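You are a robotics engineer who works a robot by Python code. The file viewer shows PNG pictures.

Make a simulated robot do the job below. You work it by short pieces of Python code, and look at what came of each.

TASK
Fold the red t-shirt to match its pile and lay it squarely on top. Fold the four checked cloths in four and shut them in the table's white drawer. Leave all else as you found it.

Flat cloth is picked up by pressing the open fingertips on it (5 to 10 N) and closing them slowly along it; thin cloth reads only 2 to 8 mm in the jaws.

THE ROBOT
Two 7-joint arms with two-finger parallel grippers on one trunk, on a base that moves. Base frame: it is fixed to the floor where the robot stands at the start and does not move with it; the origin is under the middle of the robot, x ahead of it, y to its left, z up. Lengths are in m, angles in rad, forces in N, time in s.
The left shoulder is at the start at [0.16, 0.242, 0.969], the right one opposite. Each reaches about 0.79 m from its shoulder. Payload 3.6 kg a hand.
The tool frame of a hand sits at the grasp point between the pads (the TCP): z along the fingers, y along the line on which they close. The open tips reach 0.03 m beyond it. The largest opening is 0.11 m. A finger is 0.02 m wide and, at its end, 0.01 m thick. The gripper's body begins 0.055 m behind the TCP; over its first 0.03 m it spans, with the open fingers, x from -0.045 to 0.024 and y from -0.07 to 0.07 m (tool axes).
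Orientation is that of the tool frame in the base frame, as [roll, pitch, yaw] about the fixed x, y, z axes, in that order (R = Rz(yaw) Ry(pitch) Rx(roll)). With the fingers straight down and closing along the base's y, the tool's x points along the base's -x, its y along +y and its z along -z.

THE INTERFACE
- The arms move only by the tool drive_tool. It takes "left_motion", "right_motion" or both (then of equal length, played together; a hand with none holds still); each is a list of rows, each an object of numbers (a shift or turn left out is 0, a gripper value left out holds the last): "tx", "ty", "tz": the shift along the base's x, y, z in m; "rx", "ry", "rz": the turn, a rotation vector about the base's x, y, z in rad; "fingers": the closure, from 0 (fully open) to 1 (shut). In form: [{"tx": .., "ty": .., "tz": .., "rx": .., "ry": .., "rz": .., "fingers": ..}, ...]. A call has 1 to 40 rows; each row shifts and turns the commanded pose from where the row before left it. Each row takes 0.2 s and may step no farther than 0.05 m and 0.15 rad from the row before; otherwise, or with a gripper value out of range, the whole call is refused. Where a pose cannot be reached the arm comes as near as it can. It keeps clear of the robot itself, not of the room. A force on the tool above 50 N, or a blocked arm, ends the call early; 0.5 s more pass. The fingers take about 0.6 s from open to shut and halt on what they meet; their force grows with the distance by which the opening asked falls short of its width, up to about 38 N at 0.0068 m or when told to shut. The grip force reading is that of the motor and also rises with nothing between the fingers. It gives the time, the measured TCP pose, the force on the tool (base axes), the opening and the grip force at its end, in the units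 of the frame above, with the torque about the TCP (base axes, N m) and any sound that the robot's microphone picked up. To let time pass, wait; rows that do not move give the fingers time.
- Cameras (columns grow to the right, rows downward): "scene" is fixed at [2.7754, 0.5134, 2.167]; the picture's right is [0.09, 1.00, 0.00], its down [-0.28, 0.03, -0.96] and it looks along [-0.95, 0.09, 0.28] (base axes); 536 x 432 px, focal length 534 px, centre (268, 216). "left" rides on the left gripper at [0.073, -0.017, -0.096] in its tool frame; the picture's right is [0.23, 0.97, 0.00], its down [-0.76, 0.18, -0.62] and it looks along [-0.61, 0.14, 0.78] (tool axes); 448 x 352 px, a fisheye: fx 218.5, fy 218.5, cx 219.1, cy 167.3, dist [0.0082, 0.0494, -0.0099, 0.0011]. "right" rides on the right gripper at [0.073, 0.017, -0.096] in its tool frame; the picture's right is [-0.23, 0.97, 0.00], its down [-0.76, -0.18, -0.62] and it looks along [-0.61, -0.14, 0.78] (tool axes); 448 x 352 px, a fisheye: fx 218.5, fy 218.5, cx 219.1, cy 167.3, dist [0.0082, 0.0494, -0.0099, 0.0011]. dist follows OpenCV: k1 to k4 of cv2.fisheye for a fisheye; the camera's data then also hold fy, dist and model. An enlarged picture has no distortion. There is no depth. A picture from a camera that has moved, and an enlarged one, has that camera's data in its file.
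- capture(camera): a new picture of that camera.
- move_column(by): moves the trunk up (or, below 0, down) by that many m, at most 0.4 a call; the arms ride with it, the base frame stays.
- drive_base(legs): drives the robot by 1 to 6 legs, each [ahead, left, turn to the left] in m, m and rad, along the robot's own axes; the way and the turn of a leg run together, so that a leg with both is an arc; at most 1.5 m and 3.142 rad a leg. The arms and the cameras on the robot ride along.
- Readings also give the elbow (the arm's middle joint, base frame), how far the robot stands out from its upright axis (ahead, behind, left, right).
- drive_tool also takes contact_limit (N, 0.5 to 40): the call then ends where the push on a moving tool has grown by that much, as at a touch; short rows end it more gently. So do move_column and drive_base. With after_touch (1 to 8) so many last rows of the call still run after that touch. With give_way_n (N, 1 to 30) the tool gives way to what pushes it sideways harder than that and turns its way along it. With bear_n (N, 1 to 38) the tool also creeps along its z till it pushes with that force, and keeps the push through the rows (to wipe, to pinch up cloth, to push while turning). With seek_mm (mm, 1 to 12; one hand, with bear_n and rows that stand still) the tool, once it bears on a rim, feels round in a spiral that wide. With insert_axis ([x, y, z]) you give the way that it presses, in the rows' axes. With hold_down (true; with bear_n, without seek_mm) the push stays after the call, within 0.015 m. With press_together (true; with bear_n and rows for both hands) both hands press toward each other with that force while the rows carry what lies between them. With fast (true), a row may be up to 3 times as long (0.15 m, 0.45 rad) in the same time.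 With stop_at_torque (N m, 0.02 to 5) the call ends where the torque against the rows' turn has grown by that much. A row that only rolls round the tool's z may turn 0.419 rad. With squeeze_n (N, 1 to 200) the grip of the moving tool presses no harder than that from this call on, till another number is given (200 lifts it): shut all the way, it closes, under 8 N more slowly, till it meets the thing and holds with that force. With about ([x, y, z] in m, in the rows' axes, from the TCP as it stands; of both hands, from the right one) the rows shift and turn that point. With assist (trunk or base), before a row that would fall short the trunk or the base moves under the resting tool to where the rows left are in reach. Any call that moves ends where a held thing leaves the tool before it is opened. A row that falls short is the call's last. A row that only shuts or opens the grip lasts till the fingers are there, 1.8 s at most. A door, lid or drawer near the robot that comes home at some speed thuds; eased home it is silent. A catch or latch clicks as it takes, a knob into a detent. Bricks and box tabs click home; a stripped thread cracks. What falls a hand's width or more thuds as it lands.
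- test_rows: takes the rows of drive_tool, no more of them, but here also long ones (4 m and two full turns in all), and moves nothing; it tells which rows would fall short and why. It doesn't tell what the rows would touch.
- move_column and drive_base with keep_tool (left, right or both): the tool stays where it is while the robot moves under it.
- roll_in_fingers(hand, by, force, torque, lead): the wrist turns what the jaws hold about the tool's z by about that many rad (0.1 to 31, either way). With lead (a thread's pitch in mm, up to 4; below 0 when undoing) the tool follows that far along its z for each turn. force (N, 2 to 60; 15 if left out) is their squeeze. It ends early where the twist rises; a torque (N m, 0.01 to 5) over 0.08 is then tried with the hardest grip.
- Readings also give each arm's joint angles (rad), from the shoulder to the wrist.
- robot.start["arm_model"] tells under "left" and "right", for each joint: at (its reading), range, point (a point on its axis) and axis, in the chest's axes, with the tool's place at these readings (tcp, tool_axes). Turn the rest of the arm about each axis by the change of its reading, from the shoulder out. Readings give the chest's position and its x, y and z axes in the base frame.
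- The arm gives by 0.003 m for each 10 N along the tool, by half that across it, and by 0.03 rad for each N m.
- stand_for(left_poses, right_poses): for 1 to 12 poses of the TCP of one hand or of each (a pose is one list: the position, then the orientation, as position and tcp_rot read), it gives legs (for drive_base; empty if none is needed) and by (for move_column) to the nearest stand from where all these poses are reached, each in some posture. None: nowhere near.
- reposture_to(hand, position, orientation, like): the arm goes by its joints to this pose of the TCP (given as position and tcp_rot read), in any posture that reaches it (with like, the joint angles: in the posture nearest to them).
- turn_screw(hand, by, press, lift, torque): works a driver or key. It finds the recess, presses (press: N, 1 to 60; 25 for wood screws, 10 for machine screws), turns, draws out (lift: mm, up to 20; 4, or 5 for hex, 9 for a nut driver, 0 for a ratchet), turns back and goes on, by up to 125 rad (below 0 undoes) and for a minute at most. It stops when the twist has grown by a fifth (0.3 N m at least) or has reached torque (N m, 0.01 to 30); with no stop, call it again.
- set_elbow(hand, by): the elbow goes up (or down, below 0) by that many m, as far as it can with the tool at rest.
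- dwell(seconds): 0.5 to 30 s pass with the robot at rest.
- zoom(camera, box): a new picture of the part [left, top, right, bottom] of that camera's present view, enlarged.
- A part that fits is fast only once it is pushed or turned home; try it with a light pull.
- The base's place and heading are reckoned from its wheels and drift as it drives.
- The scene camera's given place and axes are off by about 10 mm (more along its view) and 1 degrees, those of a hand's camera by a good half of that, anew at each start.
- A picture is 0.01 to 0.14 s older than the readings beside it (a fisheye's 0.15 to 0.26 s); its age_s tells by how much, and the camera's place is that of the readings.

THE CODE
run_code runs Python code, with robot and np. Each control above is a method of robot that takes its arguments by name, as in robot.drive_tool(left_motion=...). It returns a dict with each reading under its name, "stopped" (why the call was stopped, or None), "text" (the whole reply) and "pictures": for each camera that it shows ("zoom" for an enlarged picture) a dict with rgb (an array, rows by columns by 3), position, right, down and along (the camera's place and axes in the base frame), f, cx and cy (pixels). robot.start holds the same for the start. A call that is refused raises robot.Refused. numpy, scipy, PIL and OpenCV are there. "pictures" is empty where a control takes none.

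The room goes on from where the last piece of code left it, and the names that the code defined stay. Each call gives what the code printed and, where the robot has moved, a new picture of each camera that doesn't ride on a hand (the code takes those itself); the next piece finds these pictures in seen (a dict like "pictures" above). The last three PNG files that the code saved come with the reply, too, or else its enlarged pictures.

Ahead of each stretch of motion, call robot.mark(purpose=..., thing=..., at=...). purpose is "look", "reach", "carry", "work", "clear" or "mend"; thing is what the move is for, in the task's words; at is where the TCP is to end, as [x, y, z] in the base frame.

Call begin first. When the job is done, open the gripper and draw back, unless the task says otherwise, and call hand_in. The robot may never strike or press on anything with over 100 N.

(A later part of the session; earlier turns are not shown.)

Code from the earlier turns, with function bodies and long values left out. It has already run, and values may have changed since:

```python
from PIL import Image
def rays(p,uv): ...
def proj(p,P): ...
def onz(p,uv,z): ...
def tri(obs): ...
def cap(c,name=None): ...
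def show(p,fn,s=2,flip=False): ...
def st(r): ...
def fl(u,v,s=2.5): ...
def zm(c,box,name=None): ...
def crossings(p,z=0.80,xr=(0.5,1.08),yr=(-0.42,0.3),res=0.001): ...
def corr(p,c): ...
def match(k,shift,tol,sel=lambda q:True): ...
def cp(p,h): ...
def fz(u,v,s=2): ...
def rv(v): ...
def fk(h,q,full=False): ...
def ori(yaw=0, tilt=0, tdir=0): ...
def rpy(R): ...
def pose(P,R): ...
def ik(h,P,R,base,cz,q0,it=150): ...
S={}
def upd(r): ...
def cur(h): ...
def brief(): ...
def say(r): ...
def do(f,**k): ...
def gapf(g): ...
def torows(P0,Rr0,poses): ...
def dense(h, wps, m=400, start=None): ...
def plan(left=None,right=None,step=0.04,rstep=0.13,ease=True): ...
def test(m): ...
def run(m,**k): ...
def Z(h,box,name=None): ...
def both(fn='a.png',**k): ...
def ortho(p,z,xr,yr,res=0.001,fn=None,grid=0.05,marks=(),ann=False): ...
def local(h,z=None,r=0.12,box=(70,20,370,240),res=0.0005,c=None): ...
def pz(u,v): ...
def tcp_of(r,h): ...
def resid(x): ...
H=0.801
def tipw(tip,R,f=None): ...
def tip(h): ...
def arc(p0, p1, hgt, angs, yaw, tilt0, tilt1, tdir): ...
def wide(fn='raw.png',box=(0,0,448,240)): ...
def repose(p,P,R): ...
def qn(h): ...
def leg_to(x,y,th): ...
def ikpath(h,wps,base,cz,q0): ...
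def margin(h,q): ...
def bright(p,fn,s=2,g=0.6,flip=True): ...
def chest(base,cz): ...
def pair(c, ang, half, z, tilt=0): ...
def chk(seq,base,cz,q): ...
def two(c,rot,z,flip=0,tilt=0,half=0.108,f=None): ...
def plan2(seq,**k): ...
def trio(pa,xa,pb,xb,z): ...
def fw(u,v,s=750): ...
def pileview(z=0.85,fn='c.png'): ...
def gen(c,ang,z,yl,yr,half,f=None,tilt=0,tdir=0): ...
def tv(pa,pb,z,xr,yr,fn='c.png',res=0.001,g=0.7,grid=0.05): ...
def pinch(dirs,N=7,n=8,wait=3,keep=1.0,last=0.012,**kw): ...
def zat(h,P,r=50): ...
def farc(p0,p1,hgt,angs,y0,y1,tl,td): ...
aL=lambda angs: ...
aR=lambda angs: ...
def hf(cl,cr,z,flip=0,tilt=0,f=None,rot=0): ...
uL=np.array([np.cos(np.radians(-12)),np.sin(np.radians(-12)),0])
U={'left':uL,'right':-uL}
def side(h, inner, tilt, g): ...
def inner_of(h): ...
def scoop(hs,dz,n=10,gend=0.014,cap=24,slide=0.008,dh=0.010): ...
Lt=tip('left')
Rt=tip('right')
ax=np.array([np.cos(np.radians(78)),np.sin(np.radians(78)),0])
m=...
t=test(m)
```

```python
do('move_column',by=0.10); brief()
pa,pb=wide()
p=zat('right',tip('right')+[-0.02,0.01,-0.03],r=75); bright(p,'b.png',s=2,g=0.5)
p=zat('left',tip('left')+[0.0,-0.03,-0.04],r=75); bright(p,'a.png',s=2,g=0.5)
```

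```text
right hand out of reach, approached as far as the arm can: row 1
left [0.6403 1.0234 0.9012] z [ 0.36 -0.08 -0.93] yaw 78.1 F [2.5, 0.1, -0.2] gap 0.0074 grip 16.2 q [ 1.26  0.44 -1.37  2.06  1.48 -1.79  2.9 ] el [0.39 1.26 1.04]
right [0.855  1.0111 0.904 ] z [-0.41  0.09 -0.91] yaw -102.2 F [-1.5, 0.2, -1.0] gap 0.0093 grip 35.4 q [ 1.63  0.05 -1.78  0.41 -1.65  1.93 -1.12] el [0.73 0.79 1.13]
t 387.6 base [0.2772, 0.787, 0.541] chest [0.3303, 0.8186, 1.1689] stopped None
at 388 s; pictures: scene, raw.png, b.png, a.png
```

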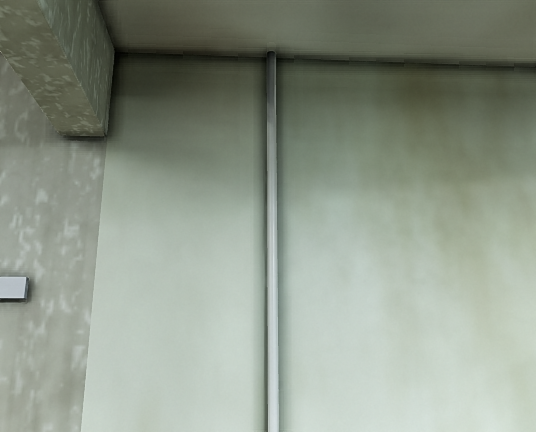

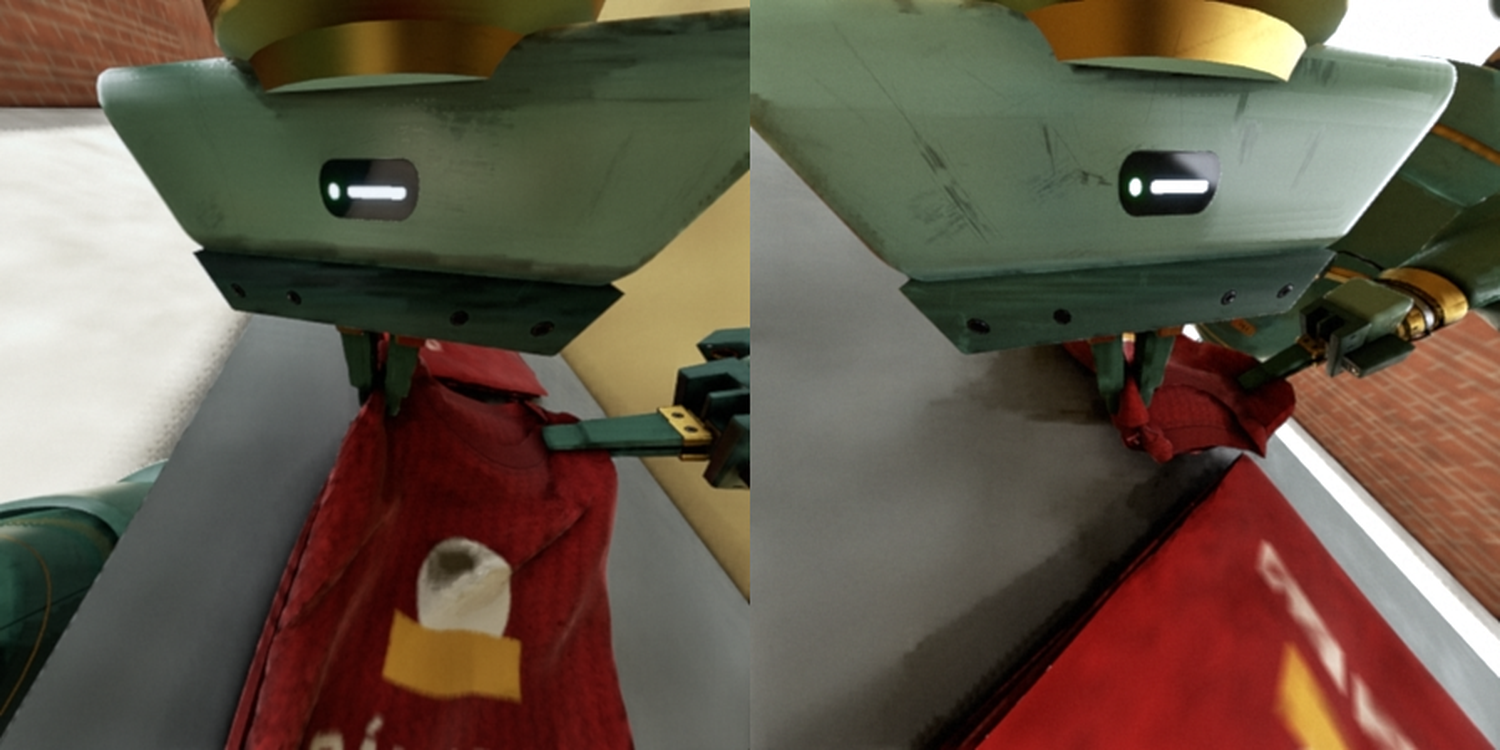

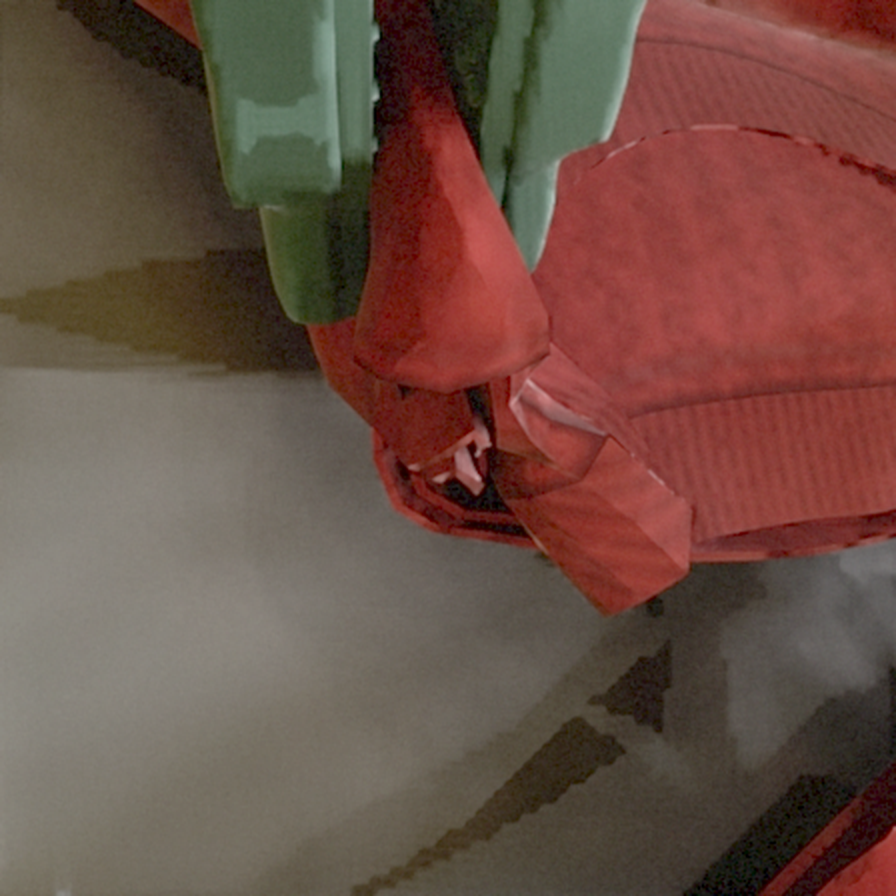

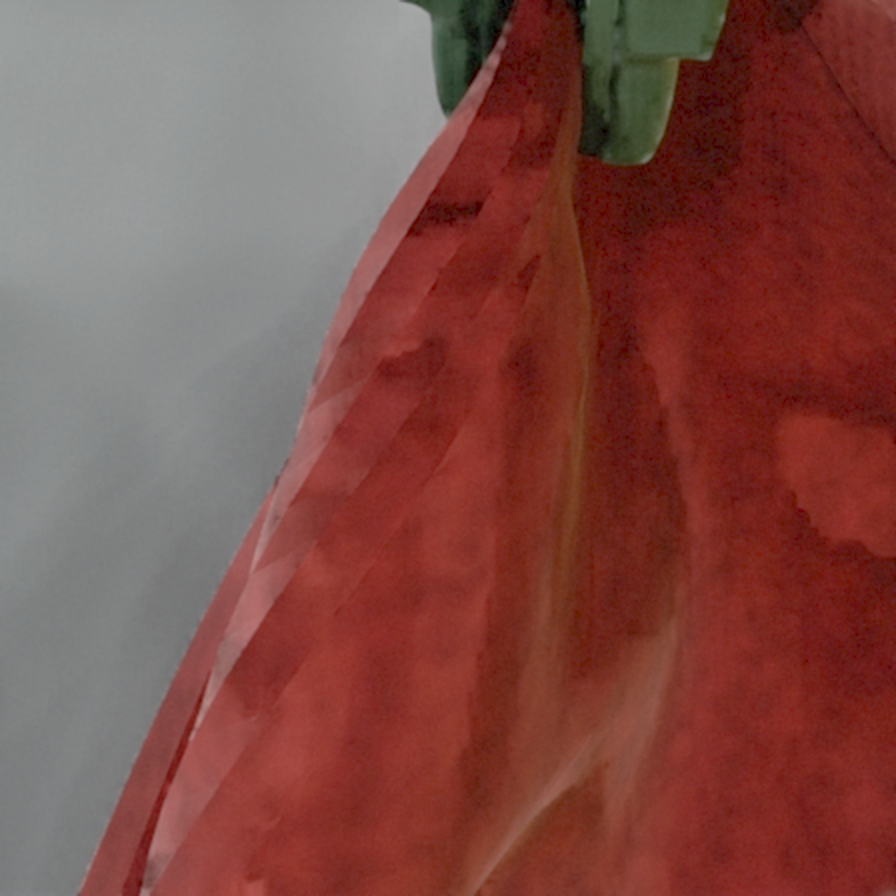

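```python
def pk(c,rot,z,half=0.097,side_t=15,fwd=0,f=None):
    # packet pose: rot = direction (deg) in which its collar points; hands lean inward by side_t, fingers point forward by fwd
    a=np.radians(rot); n=np.array([-np.sin(a),np.cos(a)]); c=np.array(c,float)
    Rf=rv(np.array([np.sin(a),-np.cos(a),0])*np.radians(fwd))
    return (tipw([*(c+half*n),z],Rf@ori(rot,side_t,rot-90),f),tipw([*(c-half*n),z],Rf@ori(rot+180,side_t,rot+90),f))
q={h:np.array(S[h+'_joint angles']) for h in('left','right')}
b0=tuple(S['robot x, y, heading']); print(tip('left'),tip('right'))
for cz in (1.169,):
    q1=chk([pk((0.747,1.017),86,0.875,side_t=22),pk((0.73,1.0),70,0.95),pk((0.72,0.99),50,1.02,side_t=12),pk((0.70,0.99),33,1.08,side_t=10),pk((0.70,0.99),33,1.17,side_t=10)],b0,cz,q)
for cz in (1.169,1.25,1.105):
    print(cz)
    chk([pk((0.66,1.25),2,1.17,side_t=10),pk((0.66,1.25),2,1.13,side_t=10),pk((0.75,1.25),2,1.07,side_t=10),pk((0.88,1.25),2,0.96,side_t=10),pk((0.97,1.25),2,0.86,side_t=10),pk((0.99,1.25),2,0.88,side_t=10,fwd=-10)],(0.30,1.25,0.02),cz,q1)
```

```text
[0.6509646  1.02091354 0.87327002] [0.84278872 1.01387565 0.87673866]
   left [(0.0, 0.02), (0.0, 0.02), (0.0, 0.32), (0.0, 0.25), (0.0, 0.03)] [ 1.9   0.33 -1.05  1.58  2.84 -2.58  2.44]
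   right [(0.0, 0.35), (0.0, 0.84), (0.0, 0.9), (0.0, 0.7), (0.0, 0.69)] [ 2.27  0.64 -1.59  1.64 -1.73  2.08  0.33]
1.169
   left [(0.0, 0.02), (0.0, 0.15), (0.0, 0.38), (0.0, 0.69), (0.002, 0.16), (0.049, 0.27)] [ 1.51 -0.1  -0.59  0.3   1.4  -1.99  0.97]
   right [(0.0, 0.5), (0.0, 0.41), (0.0, 0.63), (0.0, 0.84), (0.001, 0.16), (0.049, 0.07)] [ 1.67 -0.1  -2.19  0.11 -1.32  1.8  -0.39]
1.25
   left [(0.0, 0.14), (0.0, 0.25), (0.0, 0.3), (0.0, 0.36), (0.037, 0.27), (0.08, 0.28)] [ 1.3  -0.13 -0.28  0.32  0.96 -1.81  0.81]
   right [(0.0, 0.41), (0.0, 0.35), (0.0, 0.66), (0.0, 0.76), (0.036, 0.02), (0.08, 0.02)] [ 1.47 -0.12 -2.27  0.05 -1.16  1.6  -0.35]
1.105
   left [(0.048, 0.02), (0.02, 0.02), (0.0, 0.17), (0.0, 0.51), (0.0, 0.56), (0.026, 0.2)] [ 1.75 -0.09 -1.16  0.23  2.06 -2.06  1.04]
   right [(0.0, 0.5), (0.0, 0.5), (0.0, 0.66), (0.0, 0.88), (0.0, 0.62), (0.025, 0.16)] [ 1.82 -0.06 -1.8   0.19 -1.79  1.98 -0.4 ]
at 388 s; pictures: none, as the robot has not moved
```

```python
seq=[pk((0.735,1.0),76,0.94,half=0.095,side_t=17),pk((0.715,0.975),62,1.03,half=0.095,side_t=13),pk((0.67,0.965),45,1.115,half=0.096,side_t=10,fwd=4),pk((0.60,0.978),33,1.165,half=0.096,side_t=10,fwd=10)]
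m=plan2(seq,step=0.03,rstep=0.1); t=test(m)
if 'every row' in t['text']:
    run(m); brief()
    pa,pb=wide()
```

```text
15 rows: every row is in reach
left joints allow a turn about the tool's z of: [5.585, -1.396] | right joints allow a turn about the tool's z of: [2.618, -3.84]
left [0.539  1.0595 1.1951] z [ 0.24 -0.05 -0.97] yaw 31.0 F [1.7, -2.3, -0.6] gap 0.0072 grip 16.0 q [ 2.06  0.61 -1.15  2.11  2.73 -2.2   2.41] el [0.36 1.3  1.27]
right [0.6504 0.8909 1.1947] z [ 0.04  0.24 -0.97] yaw -145.0 F [-1.2, 2.3, -1.2] gap 0.0091 grip 34.8 q [ 2.28  0.68 -1.42  2.09 -1.7   1.9   0.82] el [0.75 0.59 1.31]
t 391.6 base [0.2772, 0.787, 0.541] chest [0.3291, 0.818, 1.1704] stopped None
at 392 s; pictures: scene, raw.png
```

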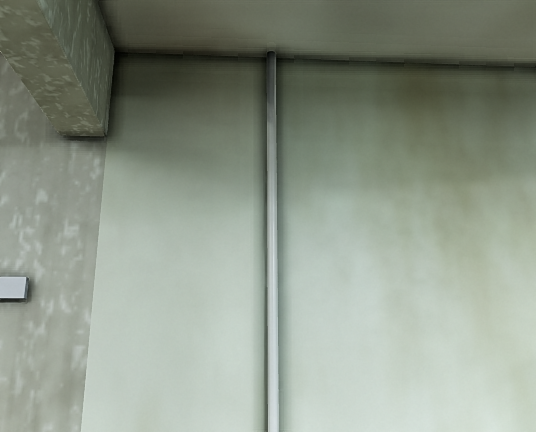

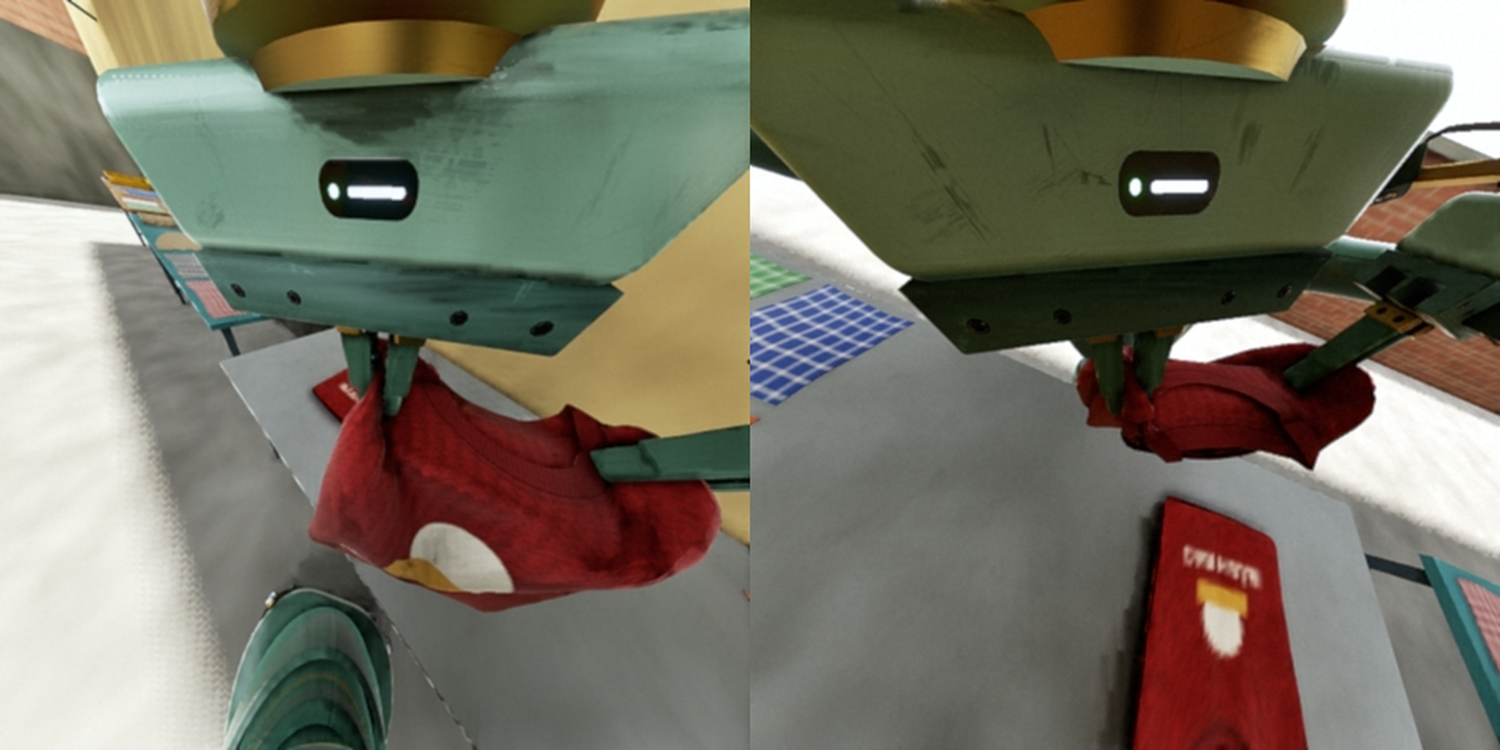

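```python
brief()
pa,pb=wide()
a=ortho(pb,0.835,(0.55,1.15),(0.95,1.5),0.0007,None,0.05,ann=True); Image.fromarray((255*(a/255.)**0.7).astype(np.uint8)).save('c.png')
```

```text
left [0.539  1.0595 1.1951] z [ 0.24 -0.05 -0.97] yaw 31.0 F [1.7, -2.3, -0.6] gap 0.0072 grip 16.0 q [ 2.06  0.61 -1.15  2.11  2.73 -2.2   2.41] el [0.36 1.3  1.27]
right [0.6504 0.8909 1.1947] z [ 0.04  0.24 -0.97] yaw -145.0 F [-1.2, 2.3, -1.2] gap 0.0091 grip 34.8 q [ 2.28  0.68 -1.42  2.09 -1.7   1.9   0.82] el [0.75 0.59 1.31]
t 391.6 base [0.2772, 0.787, 0.541] chest [0.3291, 0.818, 1.1704] stopped None
at 393 s; pictures: raw.png, c.png
```

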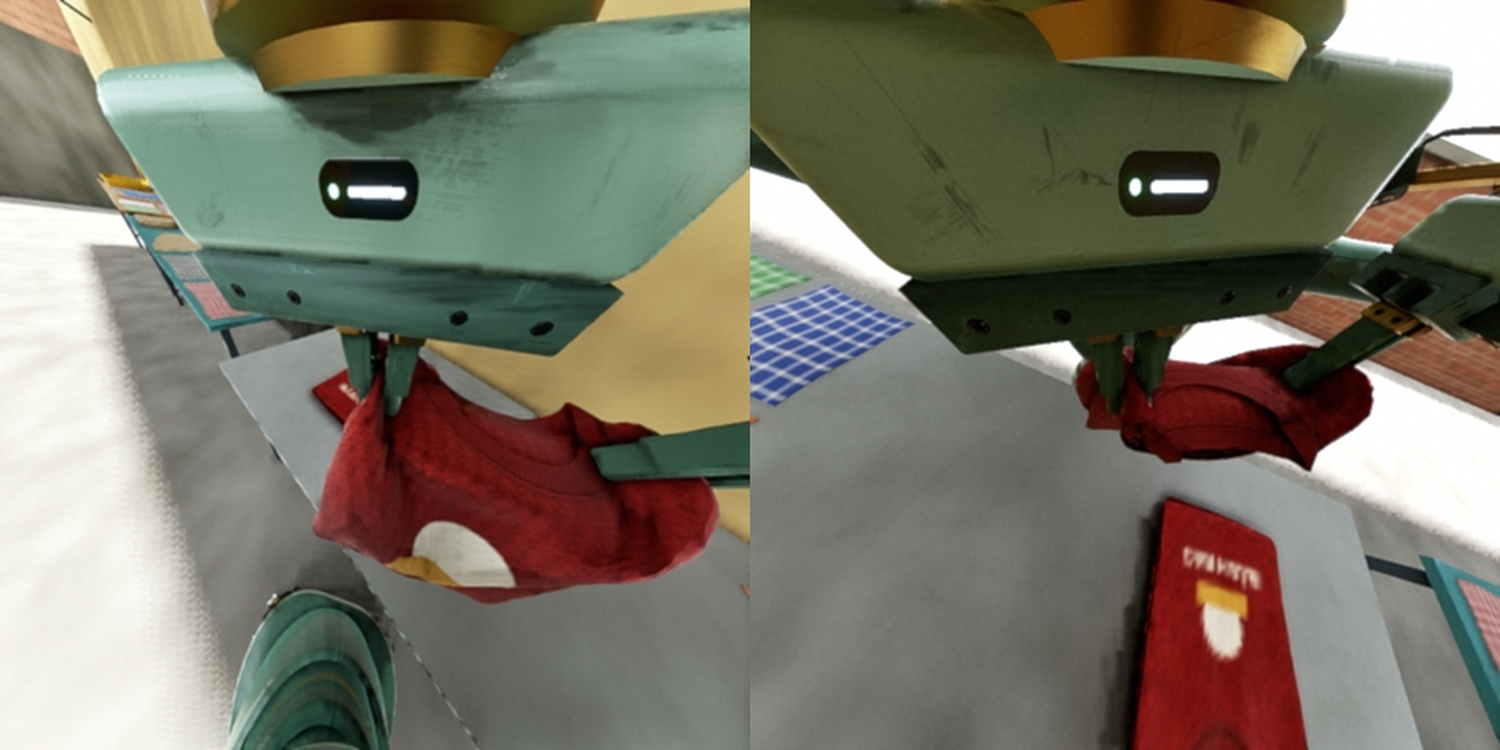

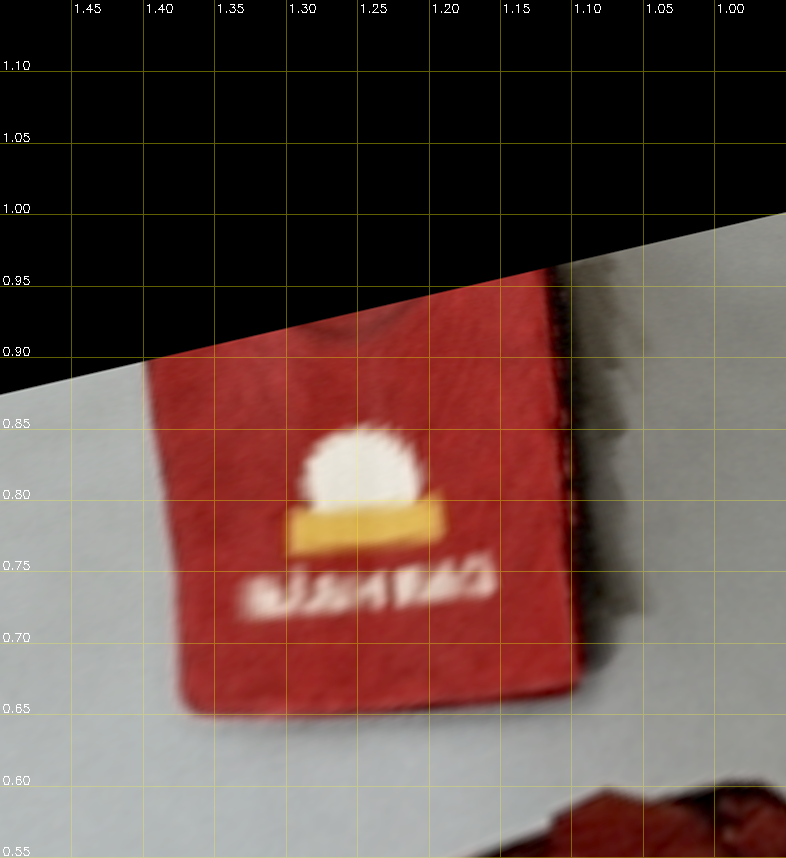

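```python
do('drive_base',legs=[leg_to(0.275,1.205,0.06)])
do('dwell',seconds=0.8)
brief()
pa,pb=wide()
tv(pa,pb,0.835,(0.45,1.1),(0.98,1.5),'c.png',res=0.0008)
```

```text
left [0.6298 1.3277 1.1947] z [ 0.19 -0.16 -0.97] yaw 3.1 F [0.3, -2.5, -0.4] gap 0.0072 grip 15.4 q [ 2.06  0.6  -1.15  2.11  2.72 -2.2   2.41] el [0.58 1.62 1.27]
right [0.6482 1.1276 1.1946] z [ 0.15  0.2  -0.97] yaw -172.9 F [0.2, 2.4, -0.9] gap 0.009 grip 34.3 q [ 2.28  0.68 -1.42  2.09 -1.7   1.9   0.82] el [0.59 0.81 1.31]
t 395.9 base [0.2708, 1.2139, 0.048] chest [0.3299, 1.2135, 1.1703] stopped None
at 396 s; pictures: scene, raw.png, c.png
```

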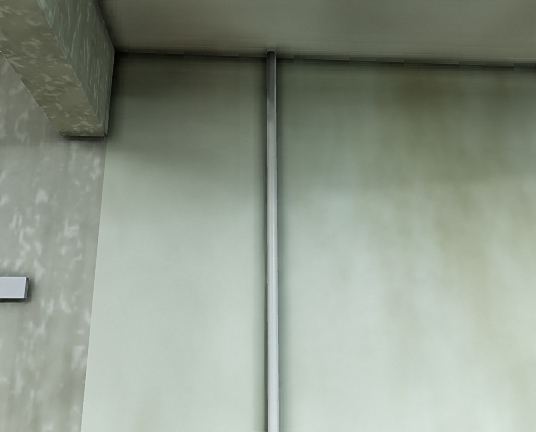

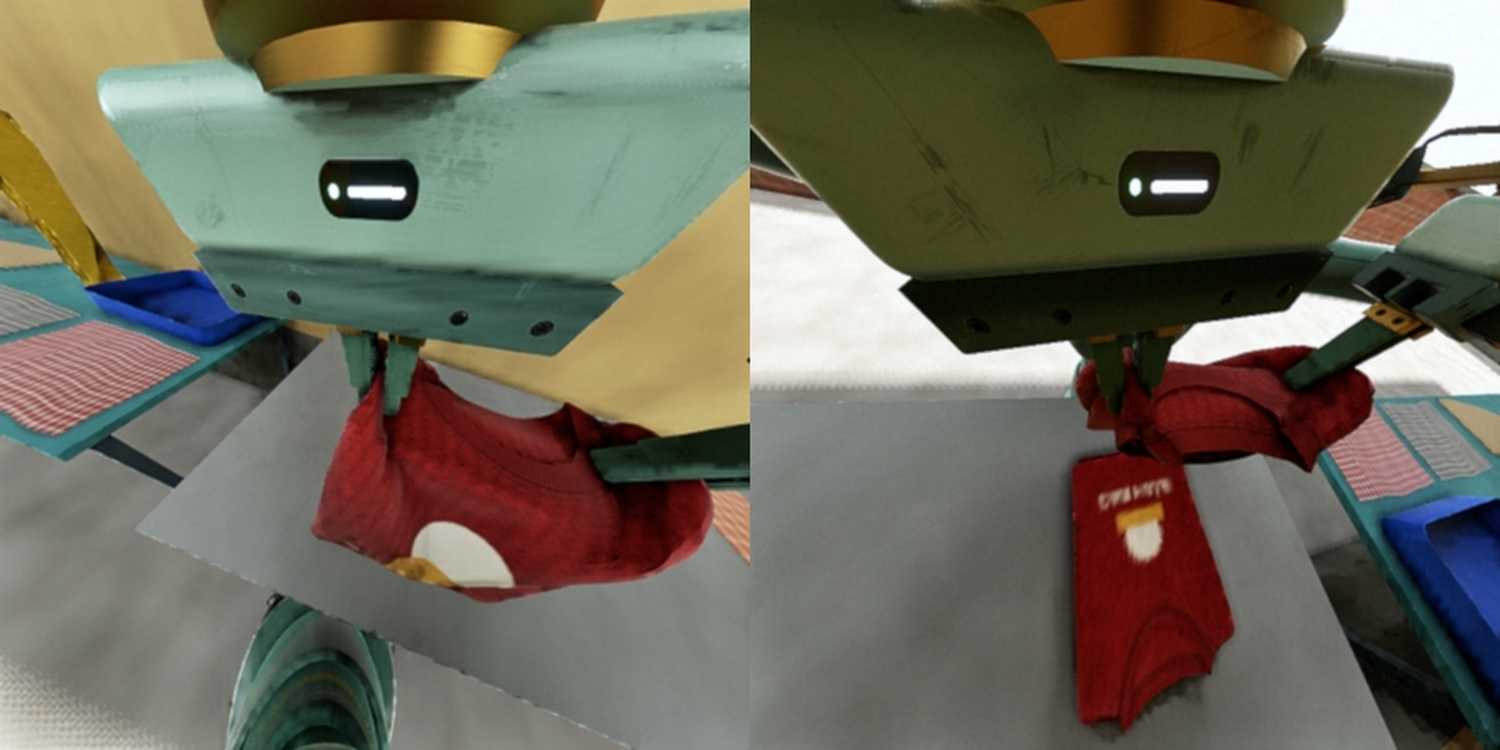

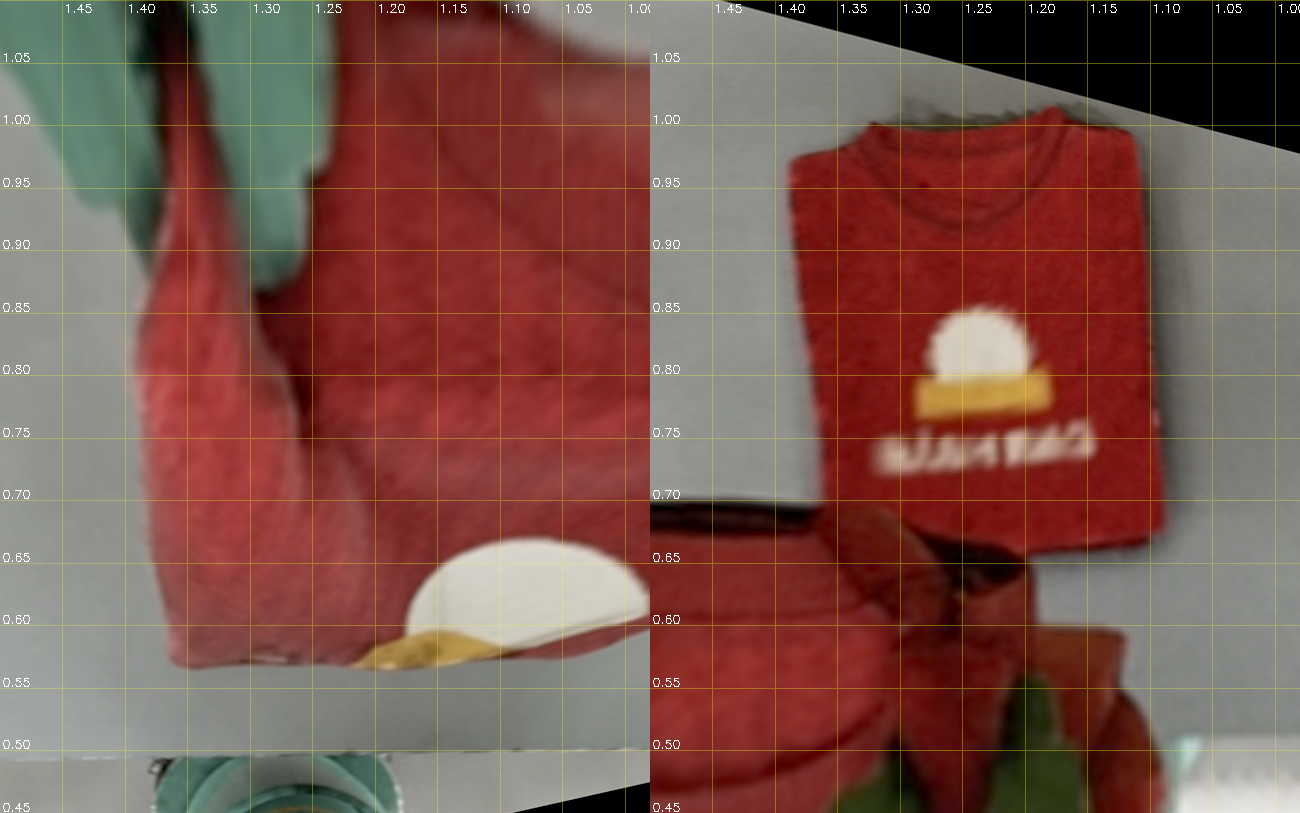

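```python
def pk2(c,z,rot=4,skew=6,half=0.094,side_t=10,fwd=0,f=None):
    a=np.radians(rot); b=np.radians(rot+skew); n=np.array([-np.sin(b),np.cos(b)]); c=np.array(c,float)
    Rf=rv(np.array([np.sin(a),-np.cos(a),0])*np.radians(fwd))
    return (tipw([*(c+half*n),z],Rf@ori(rot,side_t,rot-90),f),tipw([*(c-half*n),z],Rf@ori(rot+180,side_t,rot+90),f))
seq=[pk2((0.66,1.222),1.12,skew=2,half=0.095,fwd=8),pk2((0.715,1.225),1.093,skew=4,half=0.0945,fwd=4),pk2((0.80,1.232),1.035,fwd=0),pk2((0.865,1.238),0.98,fwd=0)]
m=plan2(seq,step=0.025,rstep=0.1); t=test(m)
if 'every row' in t['text']:
    run(m); brief()
    pa,pb=wide()
    tv(pa,pb,0.845,(0.55,1.1),(1.0,1.48),'c.png',res=0.0007)
```

```text
14 rows: every row is in reach
left joints allow a turn about the tool's z of: [4.887, -1.92] | right joints allow a turn about the tool's z of: [2.793, -3.142]
left [0.848  1.3363 1.0101] z [ 0.01 -0.18 -0.98] yaw 4.2 F [0.6, -2.0, 0.1] gap 0.007 grip 15.5 q [ 1.49  0.31 -1.04  1.27  2.12 -2.24  1.68] el [0.63 1.54 1.11]
right [0.881  1.1406 1.0092] z [-0.01  0.17 -0.98] yaw -175.8 F [0.0, 1.7, -1.2] gap 0.009 grip 34.7 q [ 1.86  0.33 -1.71  1.12 -1.8   1.7   0.23] el [0.67 0.92 1.2 ]
t 401.9 base [0.2705, 1.2072, 0.052] chest [0.3297, 1.2133, 1.1708] stopped None
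at 402 s; pictures: scene, raw.png, c.png
```

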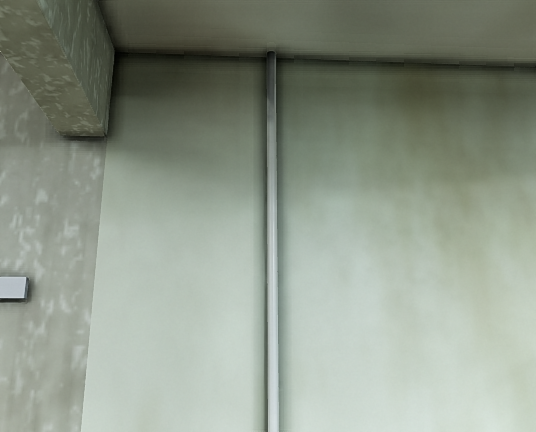

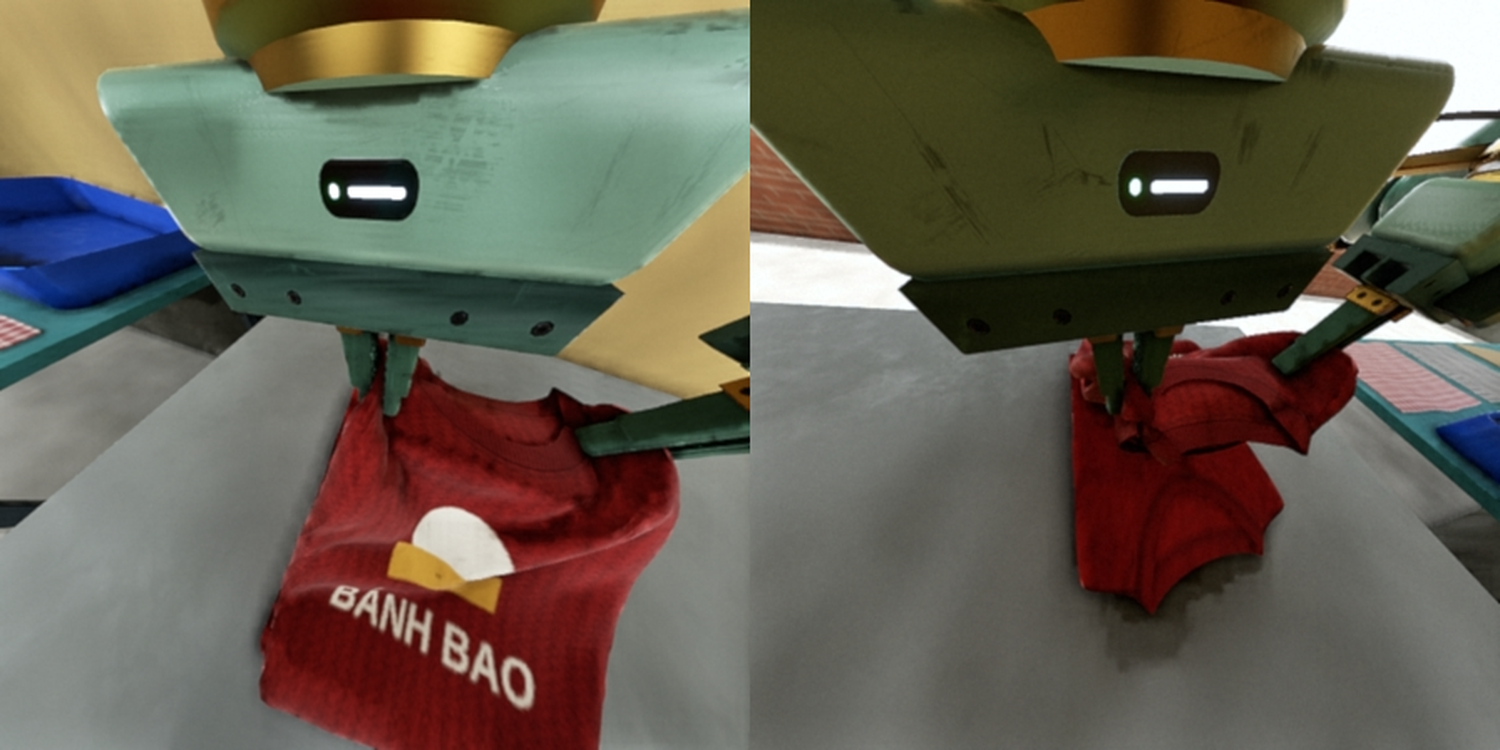

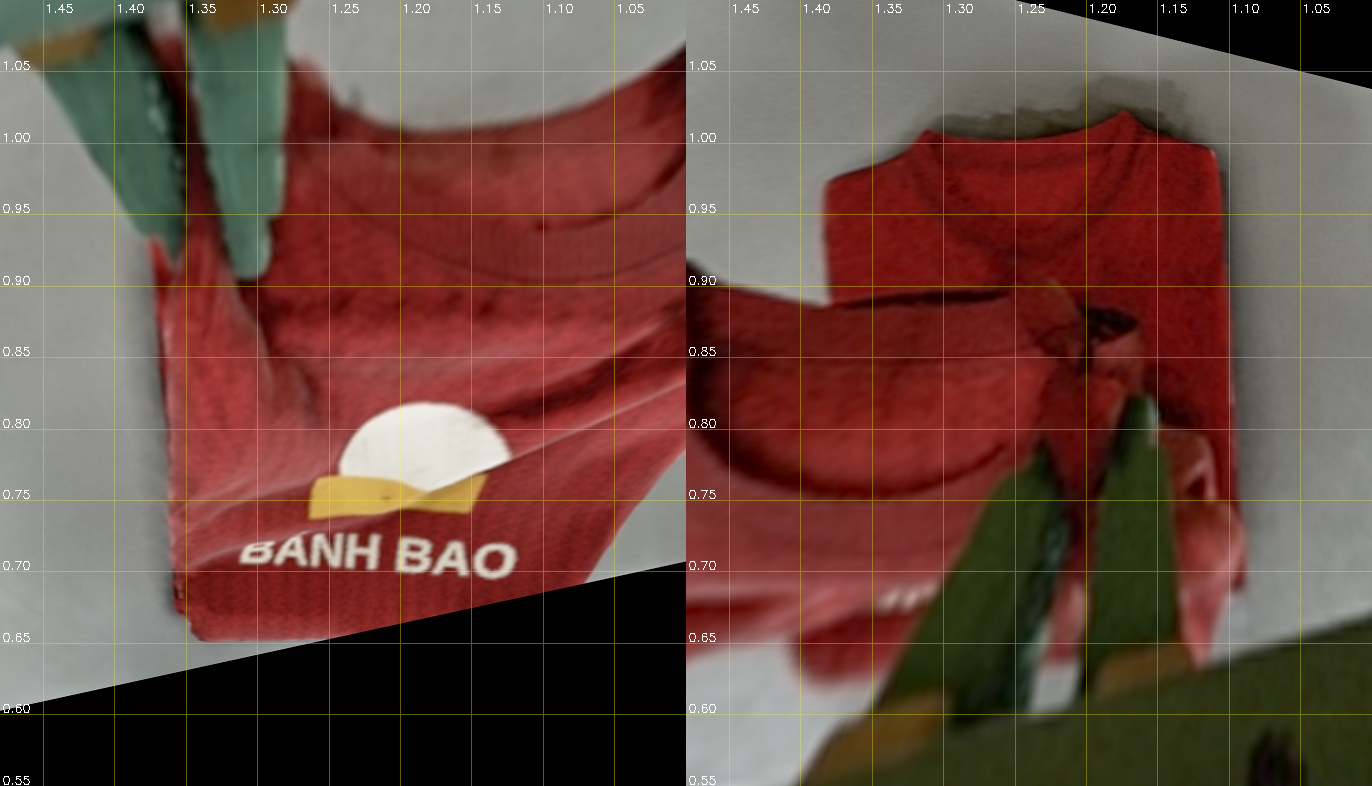

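```python
do('move_column',by=-0.075,keep_tool='both'); brief()
seq=[pk2((0.915,1.243),0.93,skew=5,fwd=2),pk2((0.948,1.246),0.885,skew=4,fwd=4),pk2((0.958,1.247),0.858,skew=4,fwd=5)]
m=plan2(seq,step=0.02,rstep=0.1); t=test(m)
if 'every row' in t['text']:
    run(m); brief()
    pa,pb=wide()
    tv(pa,pb,0.85,(0.75,1.1),(1.0,1.48),'c.png',res=0.0007)
```

```text
left [0.8483 1.336  1.0097] z [ 0.01 -0.18 -0.98] yaw 4.1 F [0.4, -1.6, -0.1] gap 0.007 grip 14.7 q [ 1.74  0.37 -1.09  1.38  2.38 -2.35  1.89] el [0.66 1.56 1.08]
right [0.8814 1.1407 1.0098] z [-0.01  0.17 -0.98] yaw -175.7 F [0.3, 1.6, -1.2] gap 0.009 grip 34.6 q [ 2.09  0.38 -1.69  1.24 -1.78  1.83  0.25] el [0.68 0.9  1.17]
t 404.3 base [0.2705, 1.2072, 0.052] chest [0.358, 1.2148, 1.0959] stopped None
9 rows: every row is in reach
left joints allow a turn about the tool's z of: [4.189, -1.745] | right joints allow a turn about the tool's z of: [2.967, -2.967]
left [0.9409 1.3448 0.8881] z [ 0.1  -0.17 -0.98] yaw 2.8 F [-0.2, -1.7, 2.5] gap 0.0072 grip 15.7 q [ 1.53  0.17 -0.95  0.92  1.75 -2.02  1.28] el [0.67 1.5  1.02]
right [0.9681 1.1476 0.8894] z [ 0.07  0.18 -0.98] yaw -175.5 F [-0.2, 1.8, 2.8] gap 0.009 grip 34.7 q [ 1.83  0.15 -1.71  0.72 -1.82  1.59  0.05] el [0.7  0.97 1.09]
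t 406.6 base [0.2705, 1.2072, 0.052] chest [0.3574, 1.2145, 1.0961] stopped None
at 407 s; pictures: scene, raw.png, c.png
```

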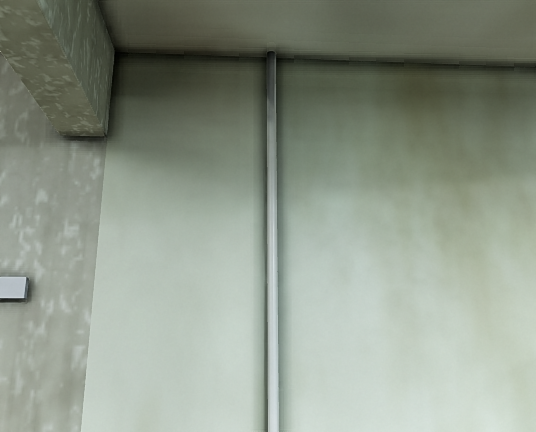

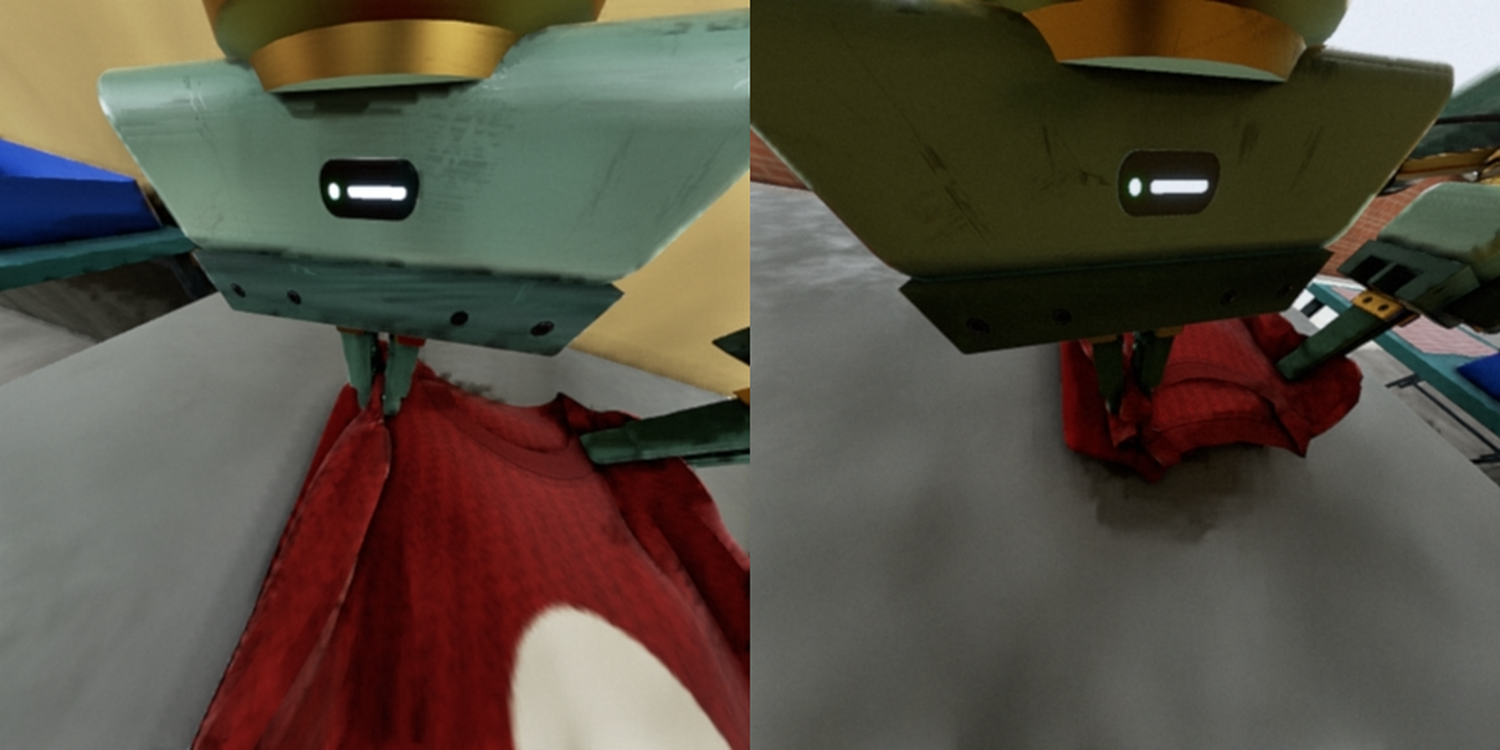

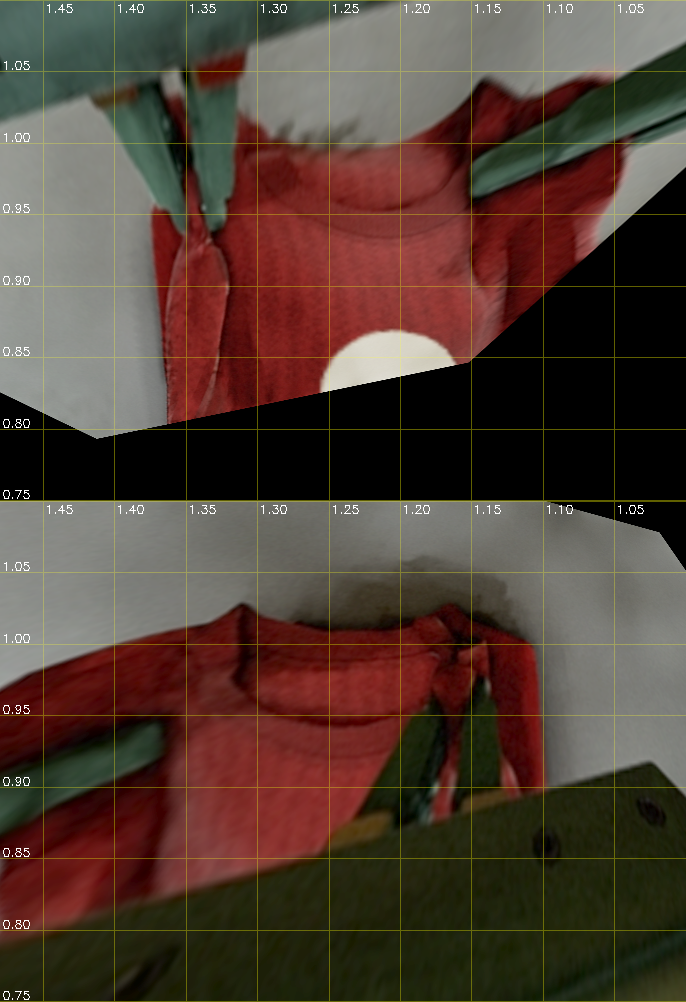

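```python
robot.mark(purpose='clear',thing='folded red t-shirt on its pile',at=[0.85,1.08,1.05])
a=np.radians(4); n=np.array([-np.sin(a),np.cos(a),0]); U={'left':-n,'right':n}
def rel(h):
    P,R=cur(h); y=R[:,1]*np.sign(R[:,1]@U[h]); i0=inner_of(h)
    def at(out,dz,g,R_=R):
        y_=R_[:,1]*np.sign(R_[:,1]@U[h])
        return (i0-U[h]*out+[0,0,dz]-y_*g/2-0.03*R_[:,2],R_,gapf(g))
    return [at(0,0.003,0.025),at(0.002,0.005,0.05),at(0.02,0.005,0.05),at(0.045,0.005,0.05),at(0.055,0.04,0.05)]
wl=rel('left'); wr=rel('right')
wl.append(tipw([0.86,1.40,1.02],ori(4,12,-86),gapf(0.05))); wr.append(tipw([0.80,1.08,1.02],ori(184,12,94),gapf(0.05)))
m=plan(left=wl,right=wr,step=0.022); t=test(m)
if 'every row' in t['text']:
    run(m); brief()
    pa,pb=wide()
    tv(pa,pb,0.855,(0.58,1.1),(1.02,1.46),'c.png',res=0.0006)
```

```text
16 rows: every row is in reach
left joints allow a turn about the tool's z of: [5.061, -1.92] | right joints allow a turn about the tool's z of: [2.618, -3.316]
left [0.8604 1.4069 1.0485] z [ 0.02 -0.2  -0.98] yaw 4.1 F [0.4, -0.1, 0.6] gap 0.051 grip 0.0 q [ 1.82  0.49 -1.09  1.31  2.51 -2.41  1.78] el [0.64 1.6  1.11]
right [0.8012 1.0739 1.0473] z [-0.    0.2  -0.98] yaw -176.2 F [0.4, -0.2, -0.8] gap 0.0483 grip 0.1 q [ 2.19  0.71 -1.63  1.7  -1.76  1.88  0.39] el [0.64 0.8  1.18]
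t 410.3 base [0.2705, 1.2072, 0.052] chest [0.3584, 1.2147, 1.096] stopped None
at 410 s; pictures: scene, raw.png, c.png
```

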